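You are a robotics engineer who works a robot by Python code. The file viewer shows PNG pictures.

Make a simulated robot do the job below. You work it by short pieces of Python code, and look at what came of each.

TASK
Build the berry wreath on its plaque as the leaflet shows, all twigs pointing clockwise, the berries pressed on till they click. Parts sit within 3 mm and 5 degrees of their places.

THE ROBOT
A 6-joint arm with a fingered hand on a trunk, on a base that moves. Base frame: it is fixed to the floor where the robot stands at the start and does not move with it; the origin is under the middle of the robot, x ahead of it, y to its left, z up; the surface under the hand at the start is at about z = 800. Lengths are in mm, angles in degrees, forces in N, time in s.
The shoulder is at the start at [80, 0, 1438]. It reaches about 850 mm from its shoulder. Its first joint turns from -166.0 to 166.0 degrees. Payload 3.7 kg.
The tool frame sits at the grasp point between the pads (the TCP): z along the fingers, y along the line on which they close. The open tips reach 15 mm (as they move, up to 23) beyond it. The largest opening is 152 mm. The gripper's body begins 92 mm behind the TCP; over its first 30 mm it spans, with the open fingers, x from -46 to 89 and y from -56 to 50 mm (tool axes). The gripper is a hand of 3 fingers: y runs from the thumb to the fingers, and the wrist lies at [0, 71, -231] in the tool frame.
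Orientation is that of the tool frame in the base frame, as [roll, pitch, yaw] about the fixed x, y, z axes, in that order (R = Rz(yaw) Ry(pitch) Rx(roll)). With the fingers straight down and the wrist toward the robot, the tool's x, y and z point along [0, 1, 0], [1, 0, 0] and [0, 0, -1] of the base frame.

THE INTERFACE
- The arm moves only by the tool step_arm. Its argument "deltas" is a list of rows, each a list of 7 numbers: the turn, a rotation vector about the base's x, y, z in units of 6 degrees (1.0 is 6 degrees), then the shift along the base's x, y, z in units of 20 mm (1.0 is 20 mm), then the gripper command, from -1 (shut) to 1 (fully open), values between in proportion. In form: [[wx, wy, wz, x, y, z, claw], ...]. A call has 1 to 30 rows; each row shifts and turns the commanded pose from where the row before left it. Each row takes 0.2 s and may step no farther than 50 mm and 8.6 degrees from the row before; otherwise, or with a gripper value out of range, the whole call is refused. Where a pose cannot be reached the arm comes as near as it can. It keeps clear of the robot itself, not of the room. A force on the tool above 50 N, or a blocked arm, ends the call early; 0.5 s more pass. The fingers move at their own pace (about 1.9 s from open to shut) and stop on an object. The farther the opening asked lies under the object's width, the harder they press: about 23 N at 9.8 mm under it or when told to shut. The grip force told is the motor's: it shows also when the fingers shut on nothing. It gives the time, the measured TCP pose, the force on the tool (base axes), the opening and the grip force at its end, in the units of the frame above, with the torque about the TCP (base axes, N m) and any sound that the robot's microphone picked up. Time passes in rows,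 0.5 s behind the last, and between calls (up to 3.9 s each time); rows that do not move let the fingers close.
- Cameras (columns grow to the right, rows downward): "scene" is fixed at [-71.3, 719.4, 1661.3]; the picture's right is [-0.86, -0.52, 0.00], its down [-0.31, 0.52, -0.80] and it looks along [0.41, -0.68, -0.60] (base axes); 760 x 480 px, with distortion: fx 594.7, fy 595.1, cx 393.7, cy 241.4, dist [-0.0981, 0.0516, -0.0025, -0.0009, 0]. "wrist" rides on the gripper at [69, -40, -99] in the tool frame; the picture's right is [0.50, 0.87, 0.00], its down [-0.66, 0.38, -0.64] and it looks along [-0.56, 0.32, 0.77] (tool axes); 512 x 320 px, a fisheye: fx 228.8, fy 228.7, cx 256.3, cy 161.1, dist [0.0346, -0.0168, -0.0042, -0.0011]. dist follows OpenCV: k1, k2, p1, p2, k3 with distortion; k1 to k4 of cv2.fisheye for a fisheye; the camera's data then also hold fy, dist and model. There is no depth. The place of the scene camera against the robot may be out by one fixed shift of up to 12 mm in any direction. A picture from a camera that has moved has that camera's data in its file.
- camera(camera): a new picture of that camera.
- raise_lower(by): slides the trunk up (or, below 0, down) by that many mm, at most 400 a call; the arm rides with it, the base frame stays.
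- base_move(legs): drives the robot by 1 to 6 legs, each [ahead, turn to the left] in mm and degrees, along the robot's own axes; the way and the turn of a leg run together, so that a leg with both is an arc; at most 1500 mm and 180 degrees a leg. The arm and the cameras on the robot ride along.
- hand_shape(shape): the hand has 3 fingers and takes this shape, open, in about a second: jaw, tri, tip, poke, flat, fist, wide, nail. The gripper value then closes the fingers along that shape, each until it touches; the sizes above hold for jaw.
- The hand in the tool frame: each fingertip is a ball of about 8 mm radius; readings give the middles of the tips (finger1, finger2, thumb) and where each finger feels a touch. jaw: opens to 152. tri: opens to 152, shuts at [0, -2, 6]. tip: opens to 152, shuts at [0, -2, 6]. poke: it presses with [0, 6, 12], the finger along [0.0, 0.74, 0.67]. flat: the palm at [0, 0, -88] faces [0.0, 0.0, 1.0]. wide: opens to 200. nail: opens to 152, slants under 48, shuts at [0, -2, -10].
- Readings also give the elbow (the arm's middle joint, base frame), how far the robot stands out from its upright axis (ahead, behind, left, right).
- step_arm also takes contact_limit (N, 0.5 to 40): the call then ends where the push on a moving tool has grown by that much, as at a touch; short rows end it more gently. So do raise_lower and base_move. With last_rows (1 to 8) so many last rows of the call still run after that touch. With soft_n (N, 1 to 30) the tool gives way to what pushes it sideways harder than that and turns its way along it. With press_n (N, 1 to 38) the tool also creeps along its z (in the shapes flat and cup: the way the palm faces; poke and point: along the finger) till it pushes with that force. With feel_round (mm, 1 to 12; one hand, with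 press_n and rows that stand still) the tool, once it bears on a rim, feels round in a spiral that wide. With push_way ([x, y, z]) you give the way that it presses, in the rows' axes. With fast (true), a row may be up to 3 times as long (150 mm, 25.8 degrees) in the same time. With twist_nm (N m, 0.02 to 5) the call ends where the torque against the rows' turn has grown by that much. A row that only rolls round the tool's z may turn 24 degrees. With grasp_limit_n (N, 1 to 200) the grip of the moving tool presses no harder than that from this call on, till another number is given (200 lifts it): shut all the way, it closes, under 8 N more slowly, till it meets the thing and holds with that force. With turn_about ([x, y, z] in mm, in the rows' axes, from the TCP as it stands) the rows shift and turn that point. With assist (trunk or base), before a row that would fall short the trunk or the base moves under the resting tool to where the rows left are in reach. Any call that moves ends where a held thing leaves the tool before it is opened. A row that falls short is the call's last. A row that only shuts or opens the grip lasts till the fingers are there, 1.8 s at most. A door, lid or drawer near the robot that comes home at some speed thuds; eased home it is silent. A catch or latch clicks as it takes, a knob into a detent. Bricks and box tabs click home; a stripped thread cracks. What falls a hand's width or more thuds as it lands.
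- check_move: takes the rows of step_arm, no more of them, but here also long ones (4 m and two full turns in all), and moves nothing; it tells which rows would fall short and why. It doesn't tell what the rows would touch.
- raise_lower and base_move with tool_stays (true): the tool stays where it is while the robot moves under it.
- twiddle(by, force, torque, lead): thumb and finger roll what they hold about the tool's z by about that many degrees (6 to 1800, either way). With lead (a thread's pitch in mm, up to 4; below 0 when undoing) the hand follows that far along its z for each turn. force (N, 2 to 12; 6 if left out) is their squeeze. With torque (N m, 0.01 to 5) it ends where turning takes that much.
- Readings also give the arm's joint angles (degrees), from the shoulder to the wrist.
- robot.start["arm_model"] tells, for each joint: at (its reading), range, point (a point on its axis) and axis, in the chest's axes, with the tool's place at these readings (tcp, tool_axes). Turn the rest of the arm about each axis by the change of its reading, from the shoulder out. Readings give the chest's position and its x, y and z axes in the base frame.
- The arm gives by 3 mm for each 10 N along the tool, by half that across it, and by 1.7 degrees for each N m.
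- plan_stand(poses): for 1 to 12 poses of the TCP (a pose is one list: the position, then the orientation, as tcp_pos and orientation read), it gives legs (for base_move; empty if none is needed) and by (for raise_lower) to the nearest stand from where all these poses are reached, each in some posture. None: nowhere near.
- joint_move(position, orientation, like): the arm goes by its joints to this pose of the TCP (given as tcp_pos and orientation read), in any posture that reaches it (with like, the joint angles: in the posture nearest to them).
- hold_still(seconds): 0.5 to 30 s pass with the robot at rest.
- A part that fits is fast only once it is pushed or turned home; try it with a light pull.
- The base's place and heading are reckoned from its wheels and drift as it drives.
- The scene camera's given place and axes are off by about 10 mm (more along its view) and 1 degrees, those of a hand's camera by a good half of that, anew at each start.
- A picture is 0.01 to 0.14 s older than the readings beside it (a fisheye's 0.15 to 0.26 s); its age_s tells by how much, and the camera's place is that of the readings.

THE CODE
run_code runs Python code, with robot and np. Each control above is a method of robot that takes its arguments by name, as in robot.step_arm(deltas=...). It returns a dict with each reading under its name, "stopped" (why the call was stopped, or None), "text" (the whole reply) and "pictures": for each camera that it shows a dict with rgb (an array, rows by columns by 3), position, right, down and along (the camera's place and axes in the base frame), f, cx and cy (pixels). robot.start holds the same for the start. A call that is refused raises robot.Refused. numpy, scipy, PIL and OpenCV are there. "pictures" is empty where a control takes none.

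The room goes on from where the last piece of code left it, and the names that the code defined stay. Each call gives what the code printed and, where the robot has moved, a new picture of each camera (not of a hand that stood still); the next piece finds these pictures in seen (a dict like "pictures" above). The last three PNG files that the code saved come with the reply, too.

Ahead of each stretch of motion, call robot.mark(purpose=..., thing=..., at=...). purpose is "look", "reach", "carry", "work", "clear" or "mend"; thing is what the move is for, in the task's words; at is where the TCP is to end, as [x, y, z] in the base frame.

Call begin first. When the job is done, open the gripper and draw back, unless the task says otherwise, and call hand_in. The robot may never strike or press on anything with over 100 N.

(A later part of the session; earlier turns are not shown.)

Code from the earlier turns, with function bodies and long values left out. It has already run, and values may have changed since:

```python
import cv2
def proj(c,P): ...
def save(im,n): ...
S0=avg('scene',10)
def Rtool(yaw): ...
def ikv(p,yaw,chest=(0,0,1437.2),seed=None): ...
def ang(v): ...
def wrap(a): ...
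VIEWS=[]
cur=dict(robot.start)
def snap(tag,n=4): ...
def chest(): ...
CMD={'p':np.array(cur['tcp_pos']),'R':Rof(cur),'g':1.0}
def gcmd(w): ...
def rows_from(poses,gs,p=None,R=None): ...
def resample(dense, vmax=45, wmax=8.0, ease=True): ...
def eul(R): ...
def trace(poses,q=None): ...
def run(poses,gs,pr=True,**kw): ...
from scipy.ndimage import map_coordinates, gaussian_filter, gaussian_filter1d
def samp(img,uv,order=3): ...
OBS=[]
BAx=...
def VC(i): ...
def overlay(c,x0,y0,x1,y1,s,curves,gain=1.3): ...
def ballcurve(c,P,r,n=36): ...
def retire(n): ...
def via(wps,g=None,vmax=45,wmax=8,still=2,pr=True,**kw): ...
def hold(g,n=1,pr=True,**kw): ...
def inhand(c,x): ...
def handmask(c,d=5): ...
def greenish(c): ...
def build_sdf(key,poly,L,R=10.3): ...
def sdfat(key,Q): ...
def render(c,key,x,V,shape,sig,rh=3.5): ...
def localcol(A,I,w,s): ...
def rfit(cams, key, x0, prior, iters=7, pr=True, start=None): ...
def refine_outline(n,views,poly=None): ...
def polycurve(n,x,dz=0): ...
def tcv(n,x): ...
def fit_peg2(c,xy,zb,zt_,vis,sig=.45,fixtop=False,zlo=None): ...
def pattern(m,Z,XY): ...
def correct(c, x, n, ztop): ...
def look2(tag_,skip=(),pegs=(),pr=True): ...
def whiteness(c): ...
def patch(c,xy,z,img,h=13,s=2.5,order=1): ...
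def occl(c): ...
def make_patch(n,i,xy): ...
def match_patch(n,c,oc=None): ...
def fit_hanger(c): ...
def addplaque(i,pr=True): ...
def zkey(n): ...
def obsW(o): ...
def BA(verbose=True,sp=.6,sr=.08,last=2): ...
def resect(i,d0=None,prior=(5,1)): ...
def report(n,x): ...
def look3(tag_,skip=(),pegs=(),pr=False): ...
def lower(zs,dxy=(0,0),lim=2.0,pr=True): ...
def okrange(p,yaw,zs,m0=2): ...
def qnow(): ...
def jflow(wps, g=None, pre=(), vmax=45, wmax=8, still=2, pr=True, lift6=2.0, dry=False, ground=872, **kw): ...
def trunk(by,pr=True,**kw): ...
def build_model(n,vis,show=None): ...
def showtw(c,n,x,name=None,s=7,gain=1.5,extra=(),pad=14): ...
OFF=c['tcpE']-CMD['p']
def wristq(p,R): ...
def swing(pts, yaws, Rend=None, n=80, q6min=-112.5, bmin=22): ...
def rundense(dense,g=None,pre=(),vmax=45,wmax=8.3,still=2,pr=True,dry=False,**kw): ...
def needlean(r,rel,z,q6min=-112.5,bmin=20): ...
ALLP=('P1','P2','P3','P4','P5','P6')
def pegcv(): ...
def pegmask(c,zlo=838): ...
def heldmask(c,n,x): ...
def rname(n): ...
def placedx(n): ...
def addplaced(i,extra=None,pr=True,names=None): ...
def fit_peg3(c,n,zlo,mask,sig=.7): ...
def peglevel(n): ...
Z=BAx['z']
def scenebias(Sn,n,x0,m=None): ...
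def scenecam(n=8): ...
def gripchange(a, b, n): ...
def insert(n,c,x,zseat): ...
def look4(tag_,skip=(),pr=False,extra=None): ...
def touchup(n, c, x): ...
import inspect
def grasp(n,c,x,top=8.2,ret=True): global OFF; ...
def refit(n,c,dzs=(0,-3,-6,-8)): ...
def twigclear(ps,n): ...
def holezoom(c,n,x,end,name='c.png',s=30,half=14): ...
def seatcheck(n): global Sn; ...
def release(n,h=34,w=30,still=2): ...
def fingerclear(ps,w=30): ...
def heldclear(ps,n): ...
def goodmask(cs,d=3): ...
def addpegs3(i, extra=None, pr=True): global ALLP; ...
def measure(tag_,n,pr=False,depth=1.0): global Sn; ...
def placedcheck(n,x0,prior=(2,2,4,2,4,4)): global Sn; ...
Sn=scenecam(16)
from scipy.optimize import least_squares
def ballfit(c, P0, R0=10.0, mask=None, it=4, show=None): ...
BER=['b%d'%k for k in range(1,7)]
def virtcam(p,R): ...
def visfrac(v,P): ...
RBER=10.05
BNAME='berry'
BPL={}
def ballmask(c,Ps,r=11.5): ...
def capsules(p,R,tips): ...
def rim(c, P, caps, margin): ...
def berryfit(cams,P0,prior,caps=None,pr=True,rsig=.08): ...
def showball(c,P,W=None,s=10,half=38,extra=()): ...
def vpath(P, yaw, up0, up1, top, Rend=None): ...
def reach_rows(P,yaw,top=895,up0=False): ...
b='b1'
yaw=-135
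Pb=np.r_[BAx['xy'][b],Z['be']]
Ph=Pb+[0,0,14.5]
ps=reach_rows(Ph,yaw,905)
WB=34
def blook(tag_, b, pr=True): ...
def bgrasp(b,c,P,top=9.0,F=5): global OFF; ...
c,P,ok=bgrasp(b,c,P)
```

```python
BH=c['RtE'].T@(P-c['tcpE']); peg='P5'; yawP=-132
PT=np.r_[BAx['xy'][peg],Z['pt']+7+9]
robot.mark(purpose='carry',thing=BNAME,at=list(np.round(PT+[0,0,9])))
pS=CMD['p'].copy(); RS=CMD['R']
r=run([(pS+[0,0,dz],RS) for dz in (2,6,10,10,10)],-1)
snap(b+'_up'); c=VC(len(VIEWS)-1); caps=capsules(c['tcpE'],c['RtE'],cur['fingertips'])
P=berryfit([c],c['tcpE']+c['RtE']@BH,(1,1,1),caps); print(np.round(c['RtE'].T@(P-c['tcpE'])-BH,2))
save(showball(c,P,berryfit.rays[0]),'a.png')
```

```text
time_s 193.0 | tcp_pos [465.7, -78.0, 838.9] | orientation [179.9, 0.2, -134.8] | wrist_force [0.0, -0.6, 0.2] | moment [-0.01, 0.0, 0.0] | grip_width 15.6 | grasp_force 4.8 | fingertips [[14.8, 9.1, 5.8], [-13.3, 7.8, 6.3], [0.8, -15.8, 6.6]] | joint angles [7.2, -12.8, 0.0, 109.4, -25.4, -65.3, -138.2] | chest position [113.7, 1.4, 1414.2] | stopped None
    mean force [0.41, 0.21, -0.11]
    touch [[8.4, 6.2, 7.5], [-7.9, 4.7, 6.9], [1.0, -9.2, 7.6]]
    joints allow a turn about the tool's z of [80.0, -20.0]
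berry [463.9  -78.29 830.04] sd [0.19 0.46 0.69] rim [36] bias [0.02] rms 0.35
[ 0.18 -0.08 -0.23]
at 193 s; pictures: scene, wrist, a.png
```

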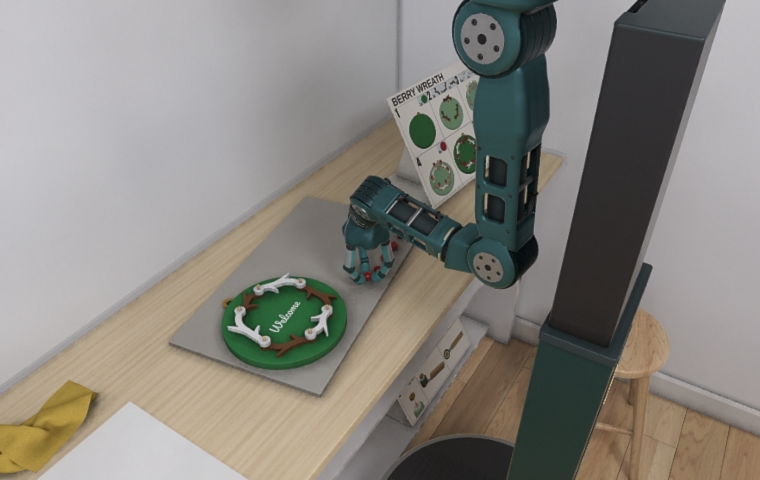

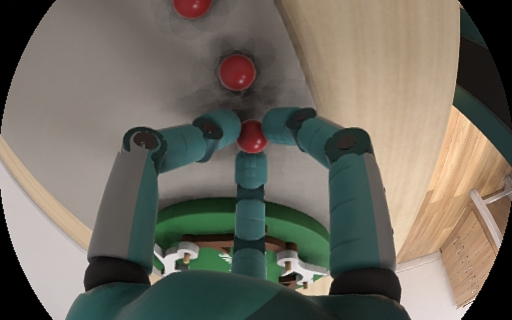

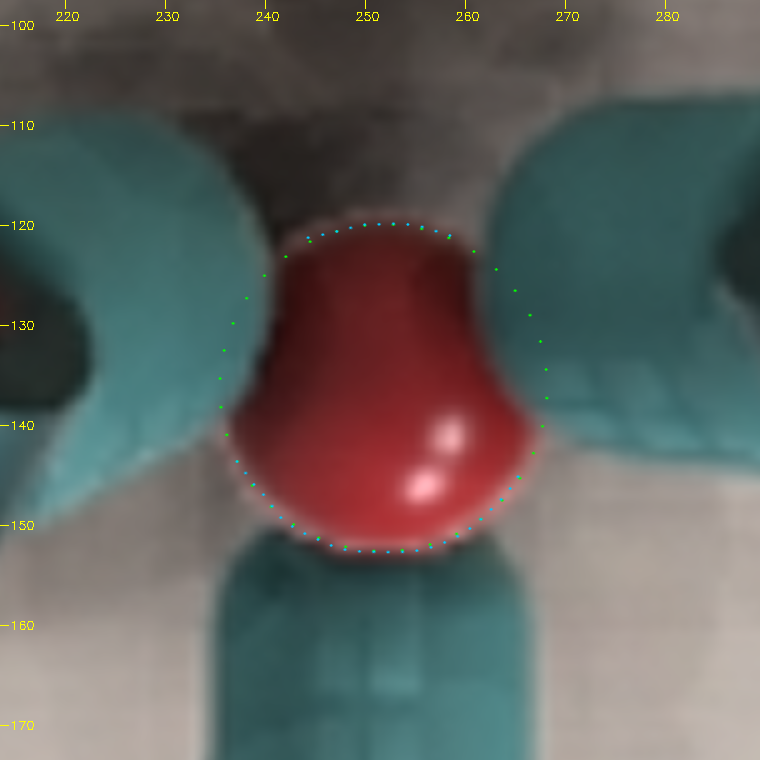

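```python
FLATB=7.0
def bmeasure(tag_,peg,pr=False,zsig=.5):
    global Sn
    snap(tag_); i=len(VIEWS)-1; c=VC(i); P0=c['tcpE']+c['RtE']@BH
    addplaque(i,pr)
    if any(o[0]==i for o in OBS): BAx['d'][i]=resect(i,prior=(1.2,.1)); c=VC(i)
    addplaced(i,ballmask(c,[c['tcpE']+c['RtE']@BH]+list(BPL.values())),pr)
    BAx['d'][i]=resect(i,prior=(1.2,.1)); c=VC(i)
    Sn=scenecam(); P0=c['tcpE']+c['RtE']@BH; caps=capsules(c['tcpE'],c['RtE'],cur['fingertips']); T=np.r_[BAx['xy'][peg],Z['pt']+FLATB]
    print('off',np.round(c['tcpE']-CMD['p'],2),eul(c['RtE']),'by grip',np.round(P0-T,2))
    Pa=berryfit([c],P0,(1,1,zsig),caps,False); Pb_=berryfit([c,Sn],P0,(1,1,zsig),caps,pr); rays=berryfit.rays
    print('wrist',np.round(Pa-T,2),'both',np.round(Pb_-T,2),'in tool',np.round(c['RtE'].T@(Pb_-c['tcpE']),2))
    save(np.hstack([showball(c,Pb_,rays[0],9,38,pegcv()),showball(Sn,Pb_,rays[1],18,19,pegcv())]),'a.png')
    return c,Pb_,Pb_-T
def carry_rows(peg,yaw,gap=7,top=897):
    P=np.r_[BAx['xy'][peg],Z['pt']+FLATB+gap]-Rtool(yaw)@BH+[1.0,-.8,1.0]
    dense=vpath(P,yaw,True,9,top); ps=resample(dense,40,8.3); R=dense[-1][1]
    return ps+[(P+[0,0,dz],R) for dz in (3.5,0,0,0)]
def bclear(ps):
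    # least room of the hand's lowest parts over pegs and placed berries
    m=99
    for p,Rr in ps:
        T=[(p+Rr@np.array([17*np.cos(a),17*np.sin(a),6]),10) for a in np.radians([30,150,-90])]+[(p+Rr@np.array([0,0,6.]),10)]
        for k in ALLP:
            for t,rr in T:
                m=min(m,np.linalg.norm(t-BPL[k])-rr-10 if k in BPL else np.hypot(max(0,np.linalg.norm(t[:2]-BAx['xy'][k])-3),max(0,t[2]-Z['pt']))-rr)
    return round(m,1)
def densify(ps): return [(a+(b_-a)*f,A) for (a,A),(b_,B) in zip(ps[:-1],ps[1:]) for f in (0,.25,.5,.75)]
ps=carry_rows(peg,yawP); print([np.round(p) for p,_ in ps]); bc=bclear(densify(ps)); print(bc); assert bc>6
assert robot.check_move(deltas=rows_from(ps,[-1]*len(ps)))['text'].startswith('every')
r=run(ps,-1)
c,P,e=bmeasure(b+'_over',peg,True)
```

```text
max lean 0.0 ends [0. 0. 0. 0.]
[array([467., -77., 859.]), array([466., -59., 888.]), array([464., -25., 896.]), array([463.,  10., 897.]), array([461.,  45., 897.]), array([460.,  81., 896.]), array([458., 116., 894.]), array([458., 131., 890.]), array([458., 131., 884.]), array([458., 131., 881.]), array([458., 131., 881.]), array([458., 131., 881.])]
8.1
time_s 195.5 | tcp_pos [456.0, 132.3, 878.9] | orientation [179.9, -0.1, -131.9] | wrist_force [0.7, -0.3, -0.3] | moment [-0.02, 0.02, 0.0] | grip_width 16.7 | grasp_force 3.7 | fingertips [[14.8, 9.1, 5.8], [-14.0, 7.0, 6.1], [0.8, -15.8, 6.6]] | joint angles [-40.4, -3.3, 0.0, 109.2, -39.9, -97.4, -106.2] | chest position [113.8, 1.7, 1414.2] | stopped None
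    mean force [0.17, -0.16, -0.03]
    touch [[9.8, 5.5, 6.1], [-9.0, 3.7, 6.8], [1.0, -8.4, 5.9]]
    joints allow a turn about the tool's z of [30.0, -60.0]
90 [('H2', [-0.89, 0.77], 0.1), ('H3', [-1.14, 0.29], 0.14)]
resect [-0.07 -0.9   0.43  0.02 -0.   -0.04] H2(0.1,-0.1) H3(-0.1,0.1)
  placed BL [0.62 0.16 0.   0.42] 0.36
  placed WM [-0.63  0.83  0.    0.56] 0.82
  placed WS [ 0.55 -0.46  0.01  0.8 ] 0.77
  placed WL [-1.1  -0.35  0.    0.7 ] 0.31
resect [ 0.06 -0.27  0.59 -0.   -0.07 -0.54] H2(0.0,0.0) H3(0.1,0.0) R1BLt(0.2,0.1) R1BLh(0.5,0.0) R2WMt(-0.2,-0.0) R2WMh(-0.3,0.4) R2WSt(0.2,-0.2) R2WSh(-0.3,-0.1) R2WLt(-0.3,0.1) R2WLh(-0.1,-0.3)
off [-1.06  1.5  -1.39] [ 179.9   -0.  -132.4] by grip [-0.08  0.71  6.61]
berry [455.01 131.53 870.49] sd [0.15 0.13 0.18] rim [36, 15] bias [ 0.07 -0.18] rms 0.91
wrist [-0.36  0.67  6.8 ] both [-0.28  0.78  6.65] in tool [1.38 0.67 9.08]
at 196 s; pictures: scene, wrist, a.png
```

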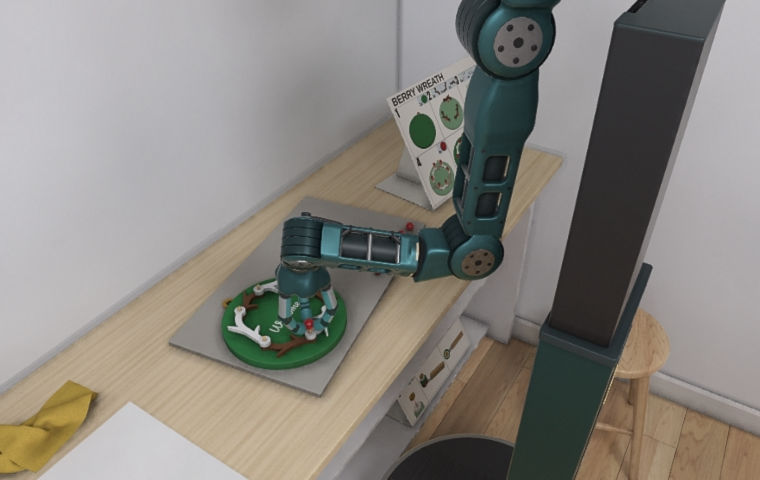

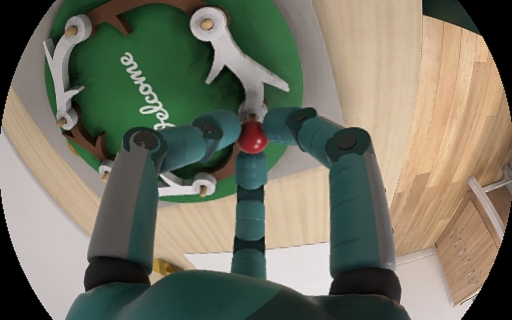

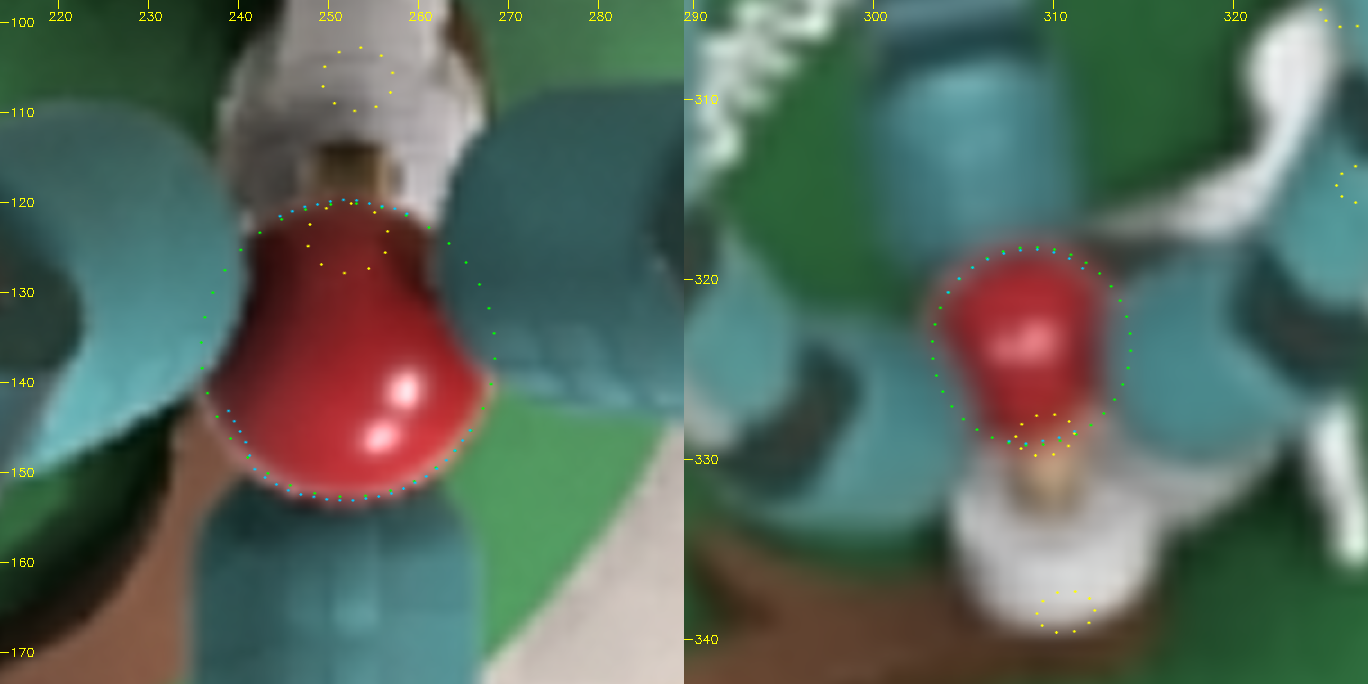

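```python
src=inspect.getsource(rim).replace('ok=(ins-out>12)&(ins>12)','ok=(ins-out>12)&(ins>12)&(out<16)'); exec(src)
P2=berryfit([c,Sn],P,(1,1,.5),capsules(c['tcpE'],c['RtE'],cur['fingertips'])); e=P2-np.r_[BAx['xy'][peg],Z['pt']+FLATB]; print(np.round(e,2))
# has the plaque moved?  compare its rim and lettering with the first scene picture
def shiftof(A,B,box):
    x0_,y0_,x1_,y1_=box; a=np.float32(A[y0_:y1_,x0_:x1_].mean(2)); b_=np.float32(B[y0_:y1_,x0_:x1_].mean(2))
    W=np.eye(2,3,dtype=np.float32); cc_,W=cv2.findTransformECC(a,b_,W,cv2.MOTION_TRANSLATION,(3,100,1e-6),None,1); return np.round(W[:,2],2),round(cc_,3)
for nm,box in (('W',(264,320,279,335)),('hanger',(217,294,232,311)),('tray corner',(305,380,335,400)),('tray corner 2',(163,332,185,355))):
    print(nm,shiftof(S0['rgb'],Sn['rgb'],box))
for nn in ('WL',):
    q=rfit([(Sn,np.maximum(handmask(Sn,3),pegmask(Sn,847)),.7)],nn,placedx(nn),(.4,.4,3,.5,3,3),iters=8); report(nn,q)
r=via([(CMD['p']+np.r_[-e[:2]*.6,-(e[2]-1.8)],CMD['R'])],vmax=3,wmax=1,still=3)
c,P,e=bmeasure(b+'_near',peg,False)
```

```text
berry [455.29 131.62 870.41] sd [0.14 0.16 0.22] rim [26, 12] bias [ 0.12 -0.18] rms 0.31
[-0.01  0.88  6.57]
W (array([0.02, 0.03], dtype=float32), 0.992)
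hanger (array([ 0.62, -0.15], dtype=float32), 0.946)
tray corner (array([-0.01,  0.01], dtype=float32), 0.998)
tray corner 2 (array([-0.02, -0.03], dtype=float32), 0.999)
rfit [515.57 190.45 848.18 -21.06  -0.    -0.18] sd [0.1  0.09 0.06 0.07 0.09 0.16] head [608.81 154.55 848.19] sd [0.09 0.1  0.17] [(646, 12.1)] last 0.06
hole mouths minus pegs: tail [ 0.16 -0.49] head [ 0.19 -0.83] over peg tops [-16.66 -16.66]
time_s 196.8 | tcp_pos [456.5, 130.8, 876.2] | orientation [179.9, -0.1, -131.9] | wrist_force [-0.1, 0.0, -0.9] | moment [0.04, 0.0, -0.02] | grip_width 16.7 | grasp_force 3.6 | fingertips [[14.8, 9.1, 5.8], [-14.0, 7.0, 6.1], [0.8, -15.8, 6.6]] | joint angles [-40.3, -3.5, 0.0, 108.7, -39.8, -96.7, -105.7] | chest position [113.8, 1.5, 1414.2] | stopped None
    mean force [-0.29, -0.16, 0.24]
    touch [[8.4, 6.2, 7.0], [-9.0, 3.8, 7.1], [1.4, -9.6, 6.7]]
    joints allow a turn about the tool's z of [30.0, -60.0]
resect [-0.06  0.49  0.37 -0.   -0.    0.01] H2(-0.0,-0.0) H3(0.0,0.0)
resect [ 0.04  0.68  0.19 -0.04 -0.1  -0.12] H2(0.0,0.0) H3(0.1,0.0) R1BLt(0.2,0.1) R1BLh(0.6,0.1) R2WMt(-0.2,0.2) R2WMh(-0.3,0.5) R2WSt(0.1,-0.4) R2WSh(-0.2,-0.1) R2WLt(-0.2,-0.0) R2WLh(-0.3,-0.4)
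off [-1.22  1.29 -0.35] [ 180.   -0. -132.] by grip [-0.22 -0.04  2.88]
wrist [-0.27 -0.12  3.14] both [-0.23 -0.05  3.05] in tool [1.32 0.48 8.96]
at 197 s; pictures: scene, wrist, a.png
```

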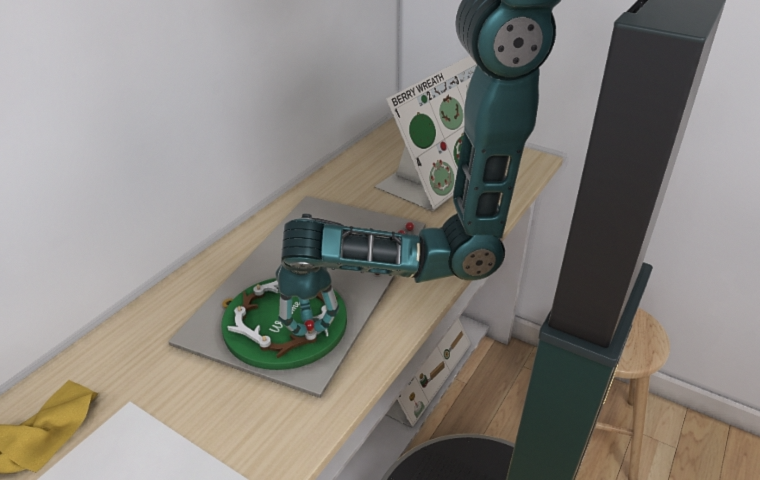

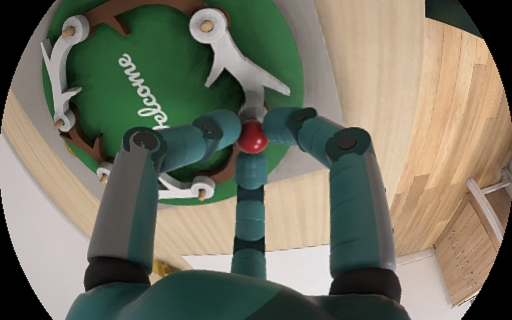

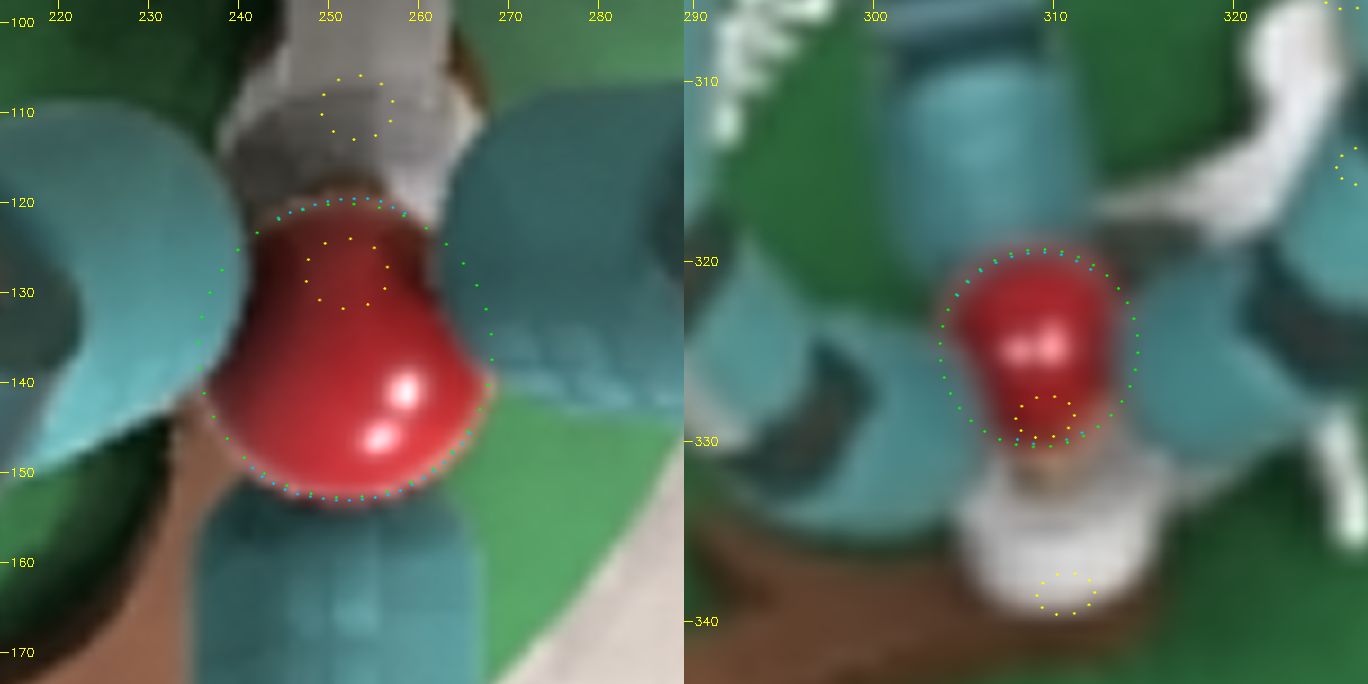

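```python
robot.mark(purpose='work',thing=BNAME,at=list(np.round(CMD['p']-[0,0,12])))
z0=cur['tcp_pos'][2]
r=lower([1.5,2.5,3.3,4.1,5,6,7,8,9,10,11,12,13],(0.1,0),lim=2.5)
print(r['text'])
c,P,e=bmeasure(b+'_in',peg,False,1.5)
```

```text
time_s 200.1 | tcp_pos [456.3, 131.7, 864.1] | orientation [179.9, -0.1, -131.9] | wrist_force [0.5, -0.5, 1.1] | moment [0.04, -0.04, 0.01] | grip_width 17.2 | grasp_force 4.5 | fingertips [[14.6, 8.6, 4.8], [-14.0, 7.0, 6.1], [0.8, -15.8, 6.6]] | joint angles [-40.3, -3.8, 0.0, 106.6, -39.7, -94.9, -104.3] | chest position [113.9, 1.4, 1414.1] | stopped stopped in row 13: the force on the tool changed by as much as was asked; the commanded pose now lies on the row's line, as far along as the tool got
    touch [[9.4, 6.5, 5.9], [-8.6, 4.0, 6.7], [1.1, -10.0, 7.5]]
    joints allow a turn about the tool's z of [30.0, -60.0]
    heard snap
    stopped in row 13 the force on the tool changed by as much as was asked; the commanded pose now lies on the row's line, as far along as the tool got
time_s: 200.1
tcp_pos: [456.3, 131.7, 864.1]
orientation: [179.9, -0.1, -131.9]
wrist_force: [0.5, -0.5, 1.1]
moment: [0.04, -0.04, 0.01]
grip_width: 17.2
grasp_force: 4.5
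shape: jaw
fingertips: [[14.6, 8.6, 4.8], [-14.0, 7.0, 6.1], [0.8, -15.8, 6.6]]
touch: [[9.4, 6.5, 5.9], [-8.6, 4.0, 6.7], [1.1, -10.0, 7.5]]
joint angles: [-40.3, -3.8, 0.0, 106.6, -39.7, -94.9, -104.3]
elbow: [202.1, 7.7, 1070.0]
joints allow a turn about the tool's z of: [30.0, -60.0]
trunk travel left (down, up): [-775.0, 65.0]
robot x, y, heading: [112.3, -3.5, 0.1]
stands out: [396.0, 268.0, 304.0, 304.0]
chest position: [113.9, 1.4, 1414.1]
chest axes: [[1.0, -0.0006, -0.0001], [0.0006, 1.0, 0.0], [0.0001, 0.0, 1.0]]
heard: snap
stopped in row 13: the force on the tool changed by as much as was asked; the commanded pose now lies on the row's line, as far along as the tool got
resect [ 0.1   0.32  0.61 -0.   -0.01  0.01] H2(-0.0,-0.0) H3(0.0,0.0)
resect [ 0.12  0.49  0.48 -0.12 -0.03 -0.07] H2(-0.0,0.0) H3(0.0,0.1) R1BSt(0.5,-0.4) R1BSh(-0.3,-0.4) R1BLt(0.2,0.1) R1BLh(0.6,0.1) R2WMt(-0.3,0.2) R2WMh(-0.2,0.5) R2WSt(0.1,-0.3) R2WSh(-0.5,0.0)
off [-1.5   1.01  0.8 ] [-180.    -0.1 -132. ] by grip [-0.41 -0.33 -8.06]
wrist [-0.42 -0.7  -6.8 ] both [-0.36 -0.5  -7.09] in tool [1.39 0.32 8.16]
at 200 s; pictures: scene, wrist, a.png
```

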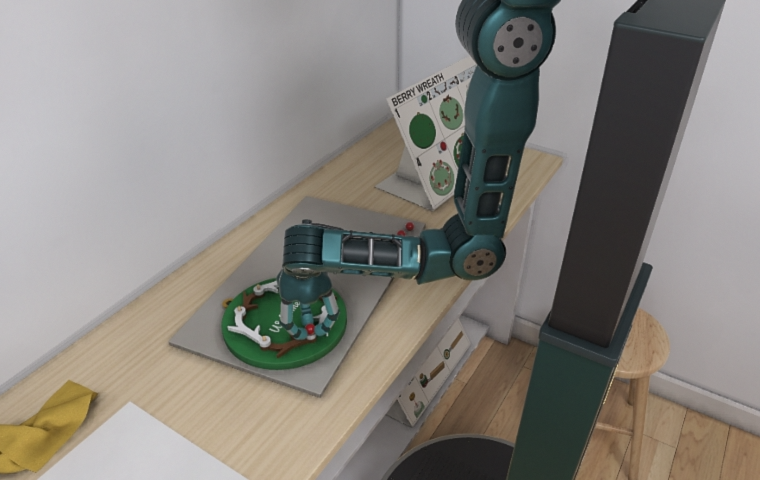

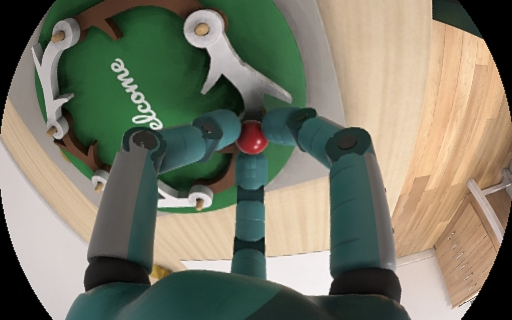

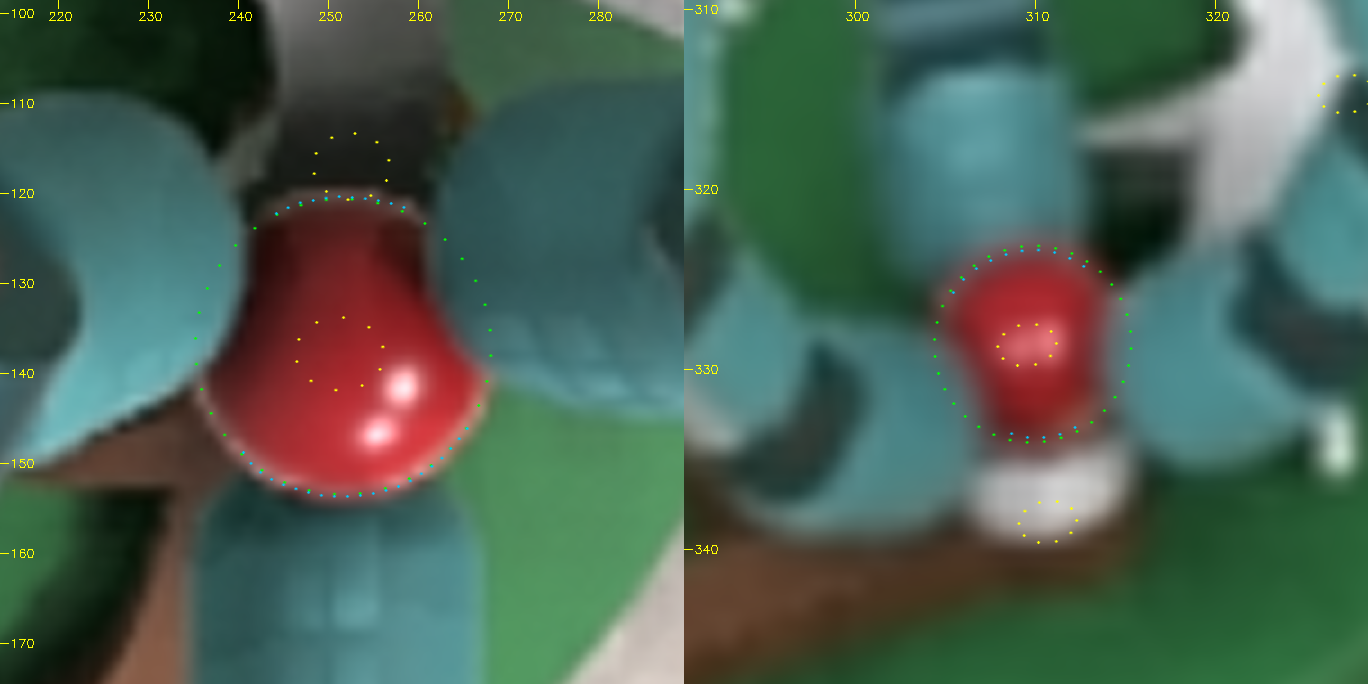

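```python
r=lower([.7,1.4,2.0,2.0,2.0],lim=5)
c,P,e=bmeasure(b+'_home',peg,False,1.5)
pS=CMD['p'].copy(); RS=CMD['R']
```

```text
time_s 201.3 | tcp_pos [456.1, 131.5, 863.1] | orientation [-180.0, 0.0, -131.9] | wrist_force [-0.1, -0.2, 4.6] | moment [-0.04, 0.0, 0.02] | grip_width 17.8 | grasp_force 5.3 | fingertips [[15.1, 8.2, 5.8], [-11.9, 7.7, 5.8], [0.8, -15.8, 6.6]] | joint angles [-40.4, -3.8, 0.0, 106.3, -39.7, -94.7, -104.0] | chest position [113.4, 1.1, 1414.2] | stopped None
    mean force [0.46, -0.47, 4.26]
    touch [[8.9, 6.0, 6.4], [-8.9, 4.5, 6.8], [1.2, -9.8, 7.7]]
    joints allow a turn about the tool's z of [30.0, -60.0]
resect [-0.08  0.07  0.21 -0.   -0.    0.  ] H2(-0.0,-0.0) H3(0.0,0.0)
resect [ 0.01  0.28  0.02 -0.12 -0.02 -0.1 ] H2(-0.0,0.0) H3(0.0,0.1) R1BSt(0.5,-0.4) R1BSh(-0.3,-0.5) R1BLt(0.2,0.1) R1BLh(0.7,0.1) R2WMt(-0.3,0.2) R2WMh(-0.2,0.4) R2WSt(0.1,-0.4) R2WSh(-0.4,0.0)
off [-1.6   1.27  2.08] [-179.9   -0.  -132. ] by grip [-0.49 -0.07 -8.79]
wrist [-0.35 -0.46 -7.14] both [-0.32 -0.45 -7.15] in tool [1.47 0.09 7.49]
at 201 s; pictures: scene, wrist, a.png
```

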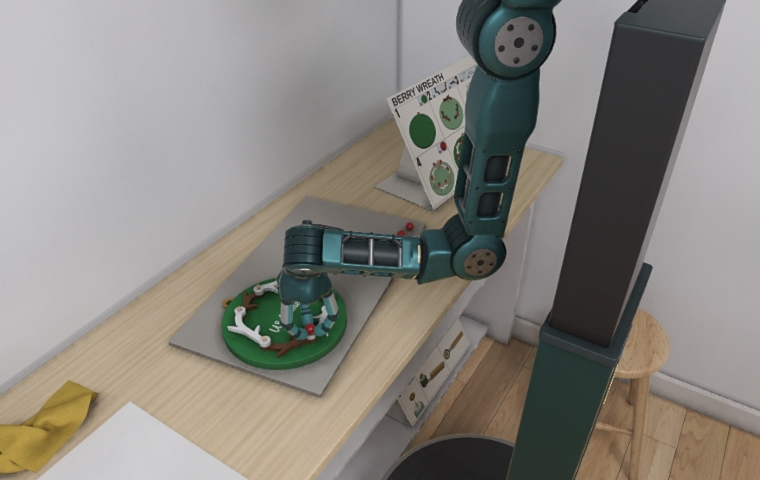

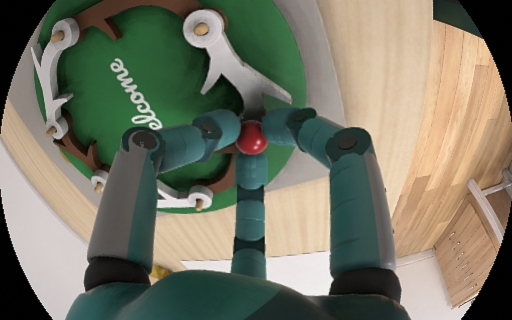

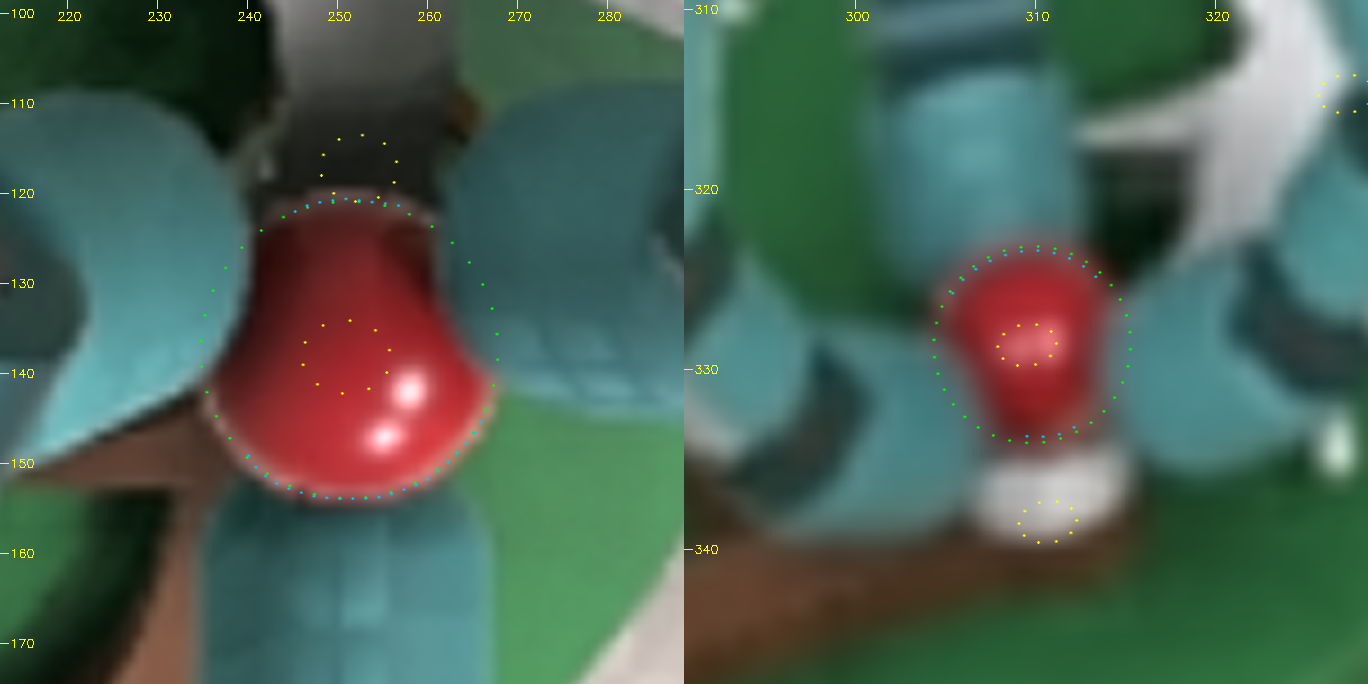

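```python
r=run([(pS+[0,0,dz],RS) for dz in (2.5,4.3,4.3,4.3,4.3)],-1)
c,P,e=bmeasure(b+'_pull',peg,False,2)
```

```text
time_s 202.8 | tcp_pos [454.7, 131.7, 863.8] | orientation [179.9, -0.1, -131.9] | wrist_force [0.0, 0.3, -1.1] | moment [0.04, -0.02, 0.0] | grip_width 18.2 | grasp_force 4.5 | fingertips [[14.5, 9.1, 4.9], [-14.0, 8.0, 6.0], [0.8, -15.8, 6.6]] | joint angles [-40.4, -3.8, 0.0, 106.6, -39.7, -95.0, -104.3] | chest position [114.0, 1.4, 1414.1] | stopped None
    mean force [0.46, -0.28, -1.15]
    touch [[9.1, 5.4, 5.7], [-9.6, 3.9, 7.0], [1.1, -10.3, 6.9]]
    joints allow a turn about the tool's z of [30.0, -60.0]
resect [ 0.95  0.22  0.87 -0.01 -0.01  0.01] H2(-0.0,0.0) H3(0.0,0.0)
resect [ 0.99  0.42  0.72 -0.11 -0.05 -0.08] H2(-0.0,0.0) H3(0.0,0.0) R1BSt(0.4,-0.3) R1BSh(-0.2,-0.4) R1BLt(0.2,0.1) R1BLh(0.7,0.2) R2WMt(-0.3,0.1) R2WMh(-0.2,0.5) R2WSt(0.1,-0.4) R2WSh(-0.4,-0.0)
off [-1.57  1.27 -0.88] [-180.    -0.1 -132. ] by grip [-0.48 -0.08 -7.44]
wrist [-0.56 -0.79 -6.64] both [-0.48 -0.54 -7.02] in tool [1.64 0.16 8.7 ]
at 203 s; pictures: scene, wrist, a.png
```

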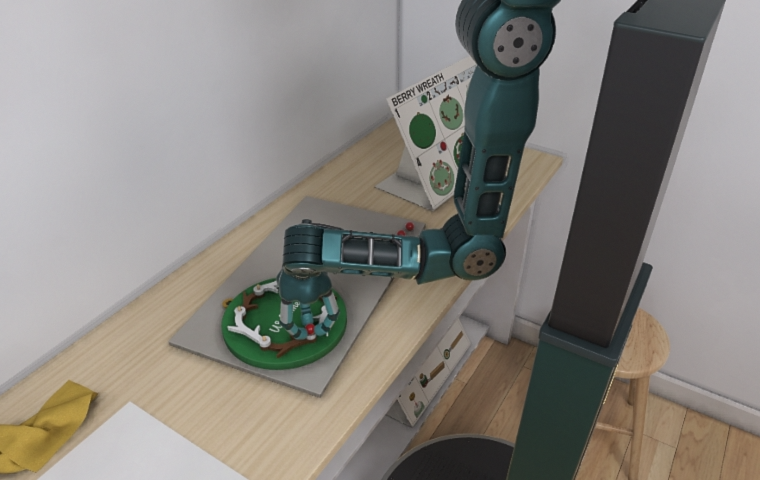

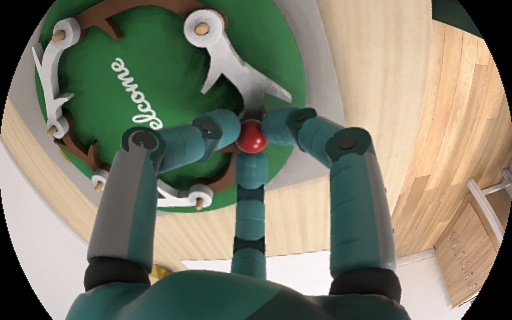

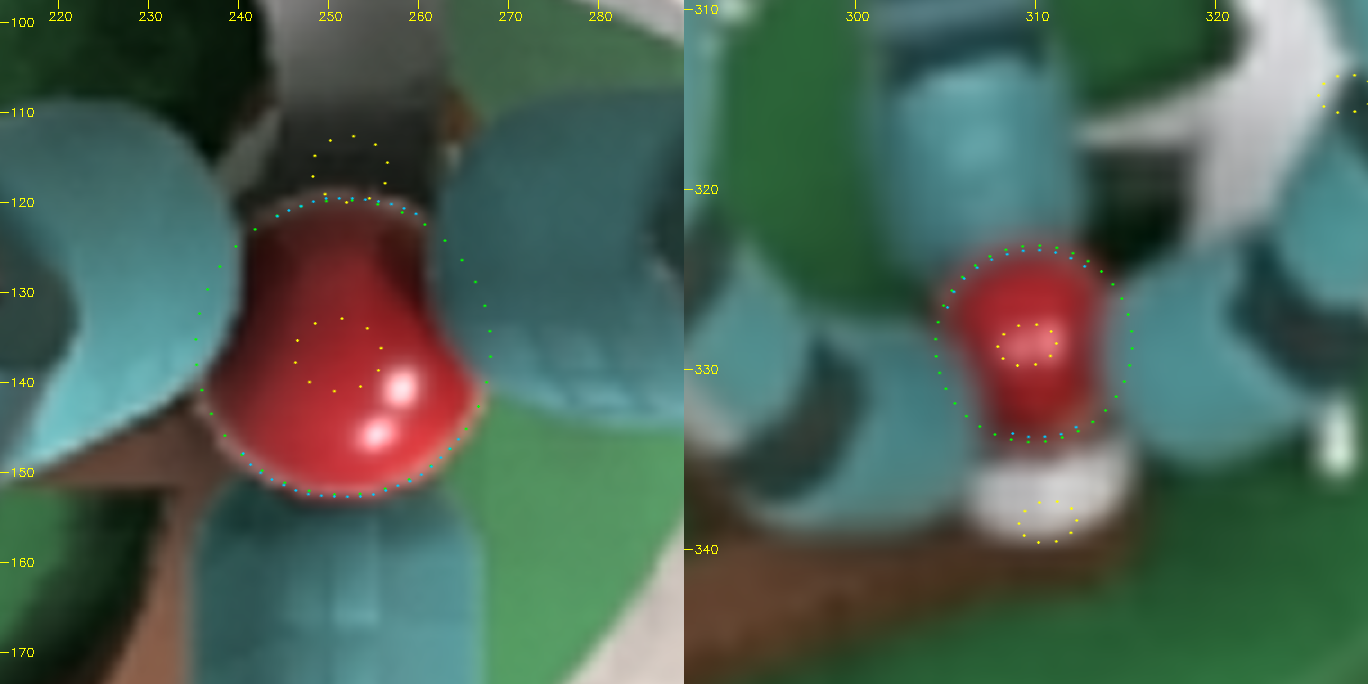

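```python
def brelease(peg,P,h=24):
    p0=CMD['p'].copy(); R=CMD['R']; BPL[peg]=P.copy()
    robot.mark(purpose='clear',thing=BNAME,at=list(np.round(p0+[0,0,h])))
    return run([(p0+[0,0,dz],R) for dz in (-.5,0,2,10,h)],gcmd(WB))
def breach(b,yaw):
    Pb=np.r_[BAx['xy'][b],Z['be']]; Ph=Pb+[1.8,-.8,15.0]
    ps=reach_rows(Ph,yaw,902); full=[(CMD['p'],CMD['R'])]+ps
    m=min(np.linalg.norm(p+Rr@np.array([25.7*np.cos(a),25.7*np.sin(a),6])-Q)-20 for p,Rr in densify(full) for a in np.radians([30,150,-90]) for Q in list(BPL.values())+[np.r_[BAx['xy'][k],Z['be']] for k in BER if k in BAx['xy']])
    fc=fingerclear(densify(full),WB); t=robot.check_move(deltas=rows_from(ps,[gcmd(WB)]*len(ps)))['text']
    print('rows',len(ps),'room to berries',round(m,1),'pegs',fc,'q end',np.round(ikv(Ph,yaw,chest())[0]),t[:22]); assert m>3 and fc[0]>6 and t.startswith('every')
    robot.mark(purpose='reach',thing=BNAME,at=list(np.round(Pb+[0,0,9])))
    r=run(ps,gcmd(WB))
    return blook(b+'_hover',b)
r=brelease(peg,P)
b='b2'
c,P=breach(b,-135)
Sn=scenecam(); Q=berryfit([Sn],BPL['P5'],(.3,.3,3)); save(showball(Sn,Q,None,20,22,pegcv()),'b.png')
```

```text
time_s 205.2 | tcp_pos [457.5, 131.3, 888.5] | orientation [179.9, -0.1, -131.9] | wrist_force [0.1, -0.8, -0.3] | moment [0.02, -0.03, -0.01] | grip_width 34.2 | grasp_force 0.2 | fingertips [[21.1, 11.6, 5.8], [-21.4, 11.6, 6.4], [0.2, -24.7, 6.4]] | joint angles [-40.1, -3.2, 0.0, 111.5, -40.1, -99.0, -107.9] | chest position [113.7, 1.4, 1414.2] | stopped None
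    joints allow a turn about the tool's z of [20.0, -60.0]
max lean 0.0 ends [0. 0. 0. 0.]
rows 13 room to berries 5.8 pegs [ 15.7 819. ] q end [  17.  -11.    0.  107.  -20.  -61. -148.] every row is in reach

time_s 207.9 | tcp_pos [462.5, -116.8, 834.6] | orientation [180.0, 0.0, -134.9] | wrist_force [0.6, 0.6, 0.5] | moment [0.0, 0.0, 0.02] | grip_width 34.2 | grasp_force 0.0 | fingertips [[21.1, 11.6, 5.8], [-21.4, 11.6, 6.4], [0.2, -24.7, 6.4]] | joint angles [17.0, -11.8, 0.0, 107.5, -20.2, -60.7, -147.7] | chest position [113.7, 1.4, 1414.2] | stopped None
    mean force [0.24, -0.03, -0.04]
    joints allow a turn about the tool's z of [90.0, -10.0]
berry [ 461.64 -116.    819.71] sd [0.14 0.38 0.61] rim [72] bias [0.06] rms 0.35
berry in tool [-0.56  0.39 15.03] off [-2.5  -0.03  0.28] vs map [-0.58 -0.14  0.25]
berry [455.35 130.57 856.76] sd [0.46 0.5  0.69] rim [36] bias [-0.38] rms 0.45
at 208 s; pictures: scene, wrist, a.png, b.png
```

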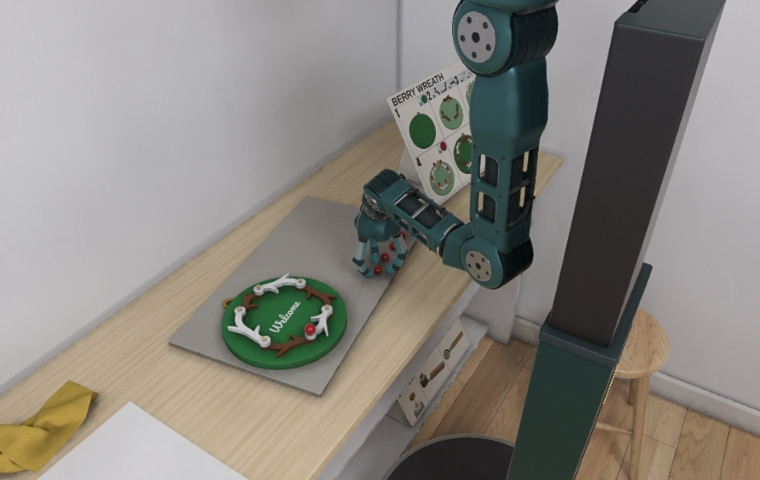

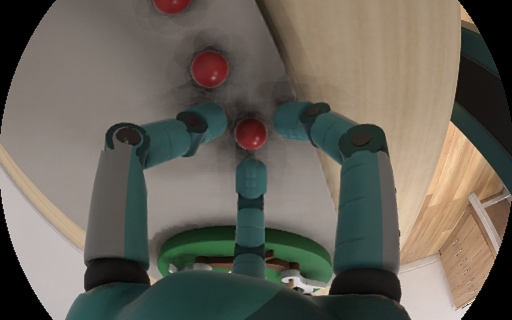

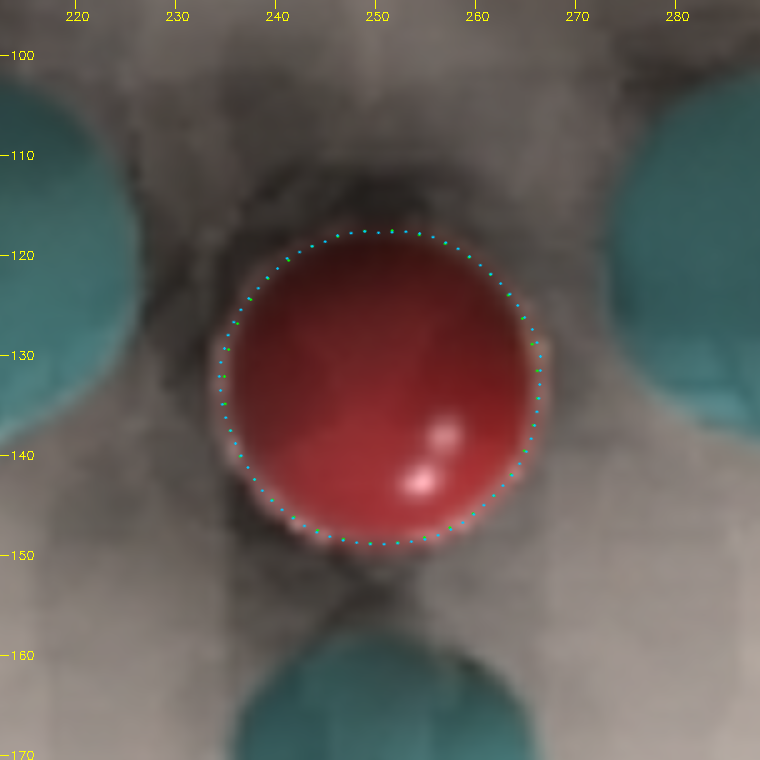

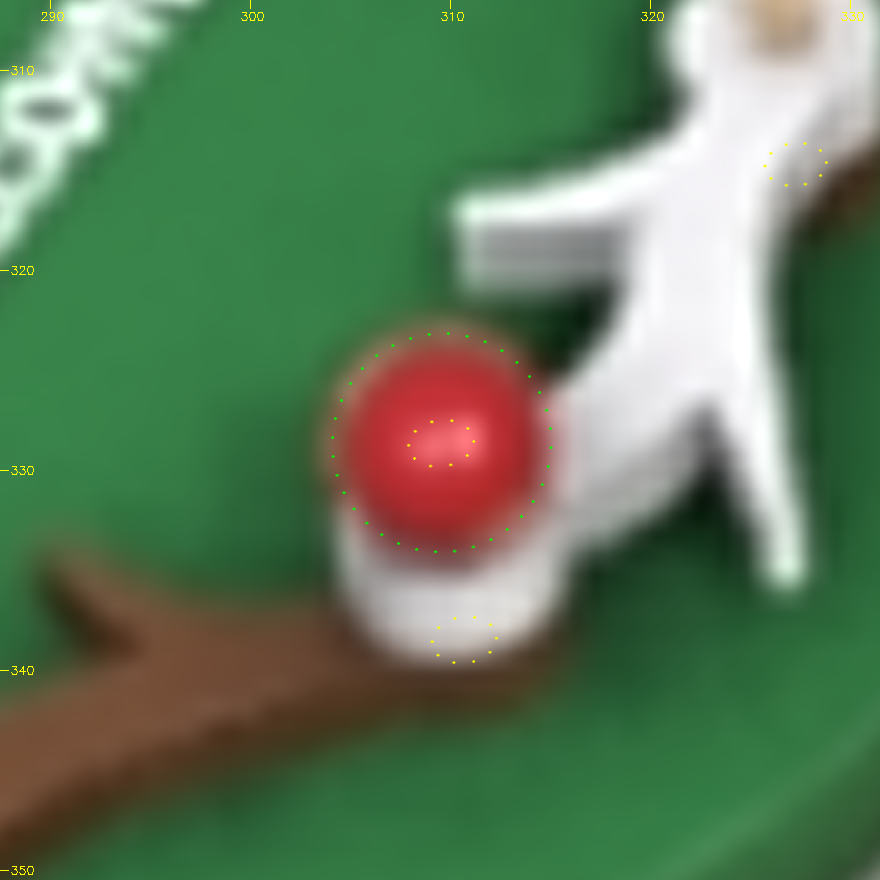

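```python
def bcarry(b,c,P,peg,yaw,gap=6):
    global BH
    BH=c['RtE'].T@(P-c['tcpE'])
    assert cur['grasp_force']>3 and all(t is not None for t in cur['touch']) and BH[2]<10.2
    pS=CMD['p'].copy(); RS=CMD['R']; pre=[(pS+[0,0,dz],RS) for dz in (2.5,9)]
    CMD['p']=pre[-1][0]
    try: ps=pre+carry_rows(peg,yaw,gap,900)
    finally: CMD['p']=pS
    bc=bclear(densify(ps)); t=robot.check_move(deltas=rows_from(ps,[-1]*len(ps)))['text']; print('rows',len(ps),'room',bc,t[:22]); assert bc>gap-1 and t.startswith('every')
    robot.mark(purpose='carry',thing=BNAME,at=list(np.round(ps[-1][0])))
    r=run(ps,-1)
    return bmeasure(b+'_over',peg)
c,P,ok=bgrasp(b,c,P)
if ok:
    peg='P4'; c,P,e=bcarry(b,c,P,peg,-145)
```

```text
time_s 209.1 | tcp_pos [462.0, -116.3, 827.8] | orientation [180.0, 0.0, -134.9] | wrist_force [-0.4, -0.6, -0.5] | moment [0.0, 0.03, 0.0] | grip_width 34.2 | grasp_force 0.1 | fingertips [[21.1, 11.6, 5.8], [-21.4, 11.6, 6.4], [0.2, -24.7, 6.4]] | joint angles [16.8, -11.6, 0.0, 106.1, -20.5, -59.7, -147.0] | chest position [113.8, 1.4, 1414.2] | stopped None
    joints allow a turn about the tool's z of [90.0, -10.0]
berry [ 461.41 -117.03  819.43] sd [0.13 0.34 0.52] rim [72] bias [-0.01] rms 0.26
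berry in tool [1.   0.06 8.81] off [-1.95 -0.24 -0.19] vs map [-0.81 -1.17 -0.02]
time_s 210.9 | tcp_pos [461.9, -116.3, 827.9] | orientation [180.0, 0.0, -134.9] | wrist_force [0.2, -0.1, 0.1] | moment [0.01, 0.02, -0.02] | grip_width 17.2 | grasp_force 3.1 | fingertips [[15.1, 9.1, 6.7], [-14.4, 7.8, 6.0], [-0.4, -16.0, 5.9]] | joint angles [16.8, -11.7, 0.0, 106.2, -20.5, -59.7, -147.0] | chest position [113.7, 1.4, 1414.2] | stopped None
    mean force [0.05, 0.0, 0.24]
    touch [[8.1, 5.7, 7.4], [-8.3, 4.5, 7.5], [1.2, -8.9, 6.9]]
    joints allow a turn about the tool's z of [90.0, -10.0]
berry [ 461.18 -117.18  819.68] sd [0.14 0.28 0.42] rim [39] bias [0.1] rms 0.38
berry in tool [1.2  0.07 8.67]
max lean 0.0 ends [0. 0. 0. 0.]
rows 13 room 6.7 every row is in reach

time_s 213.6 | tcp_pos [466.8, 64.2, 880.6] | orientation [-180.0, 0.2, -144.8] | wrist_force [-0.1, -0.7, -0.3] | moment [0.01, -0.01, -0.01] | grip_width 17.6 | grasp_force 4.7 | fingertips [[14.0, 7.8, 4.3], [-14.4, 7.8, 6.0], [-0.4, -16.0, 5.9]] | joint angles [-27.6, -5.9, 0.0, 112.1, -39.9, -97.4, -106.2] | chest position [113.8, 1.6, 1414.2] | stopped None
    mean force [0.12, 0.02, -0.46]
    touch [[8.9, 6.4, 6.4], [-8.4, 3.4, 7.1], [0.7, -9.9, 6.7]]
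    joints allow a turn about the tool's z of [20.0, -60.0]
resect [ 0.3  -0.62 -0.51 -0.01  0.   -0.01] H1(-0.0,-0.0) H3(-0.0,0.0)
resect [ 0.46 -0.24 -1.04 -0.01 -0.1  -0.07] H1(0.1,0.0) H3(0.0,0.0) R1BLt(-0.0,0.2) R1BLh(0.6,-0.2) R1BMt(-0.6,-0.2) R1BMh(-0.2,0.0) R2WLt(0.0,0.1) R2WLh(-0.1,-0.0)
off [-1.67  1.34  0.77] [ 180.     0.4 -144.9] by grip [-0.63  0.57  7.76]
wrist [-0.67  0.56  8.  ] both [-0.73  0.41  8.24] in tool [ 1.37 -0.    8.19]
at 214 s; pictures: scene, wrist, b.png, a.png
```

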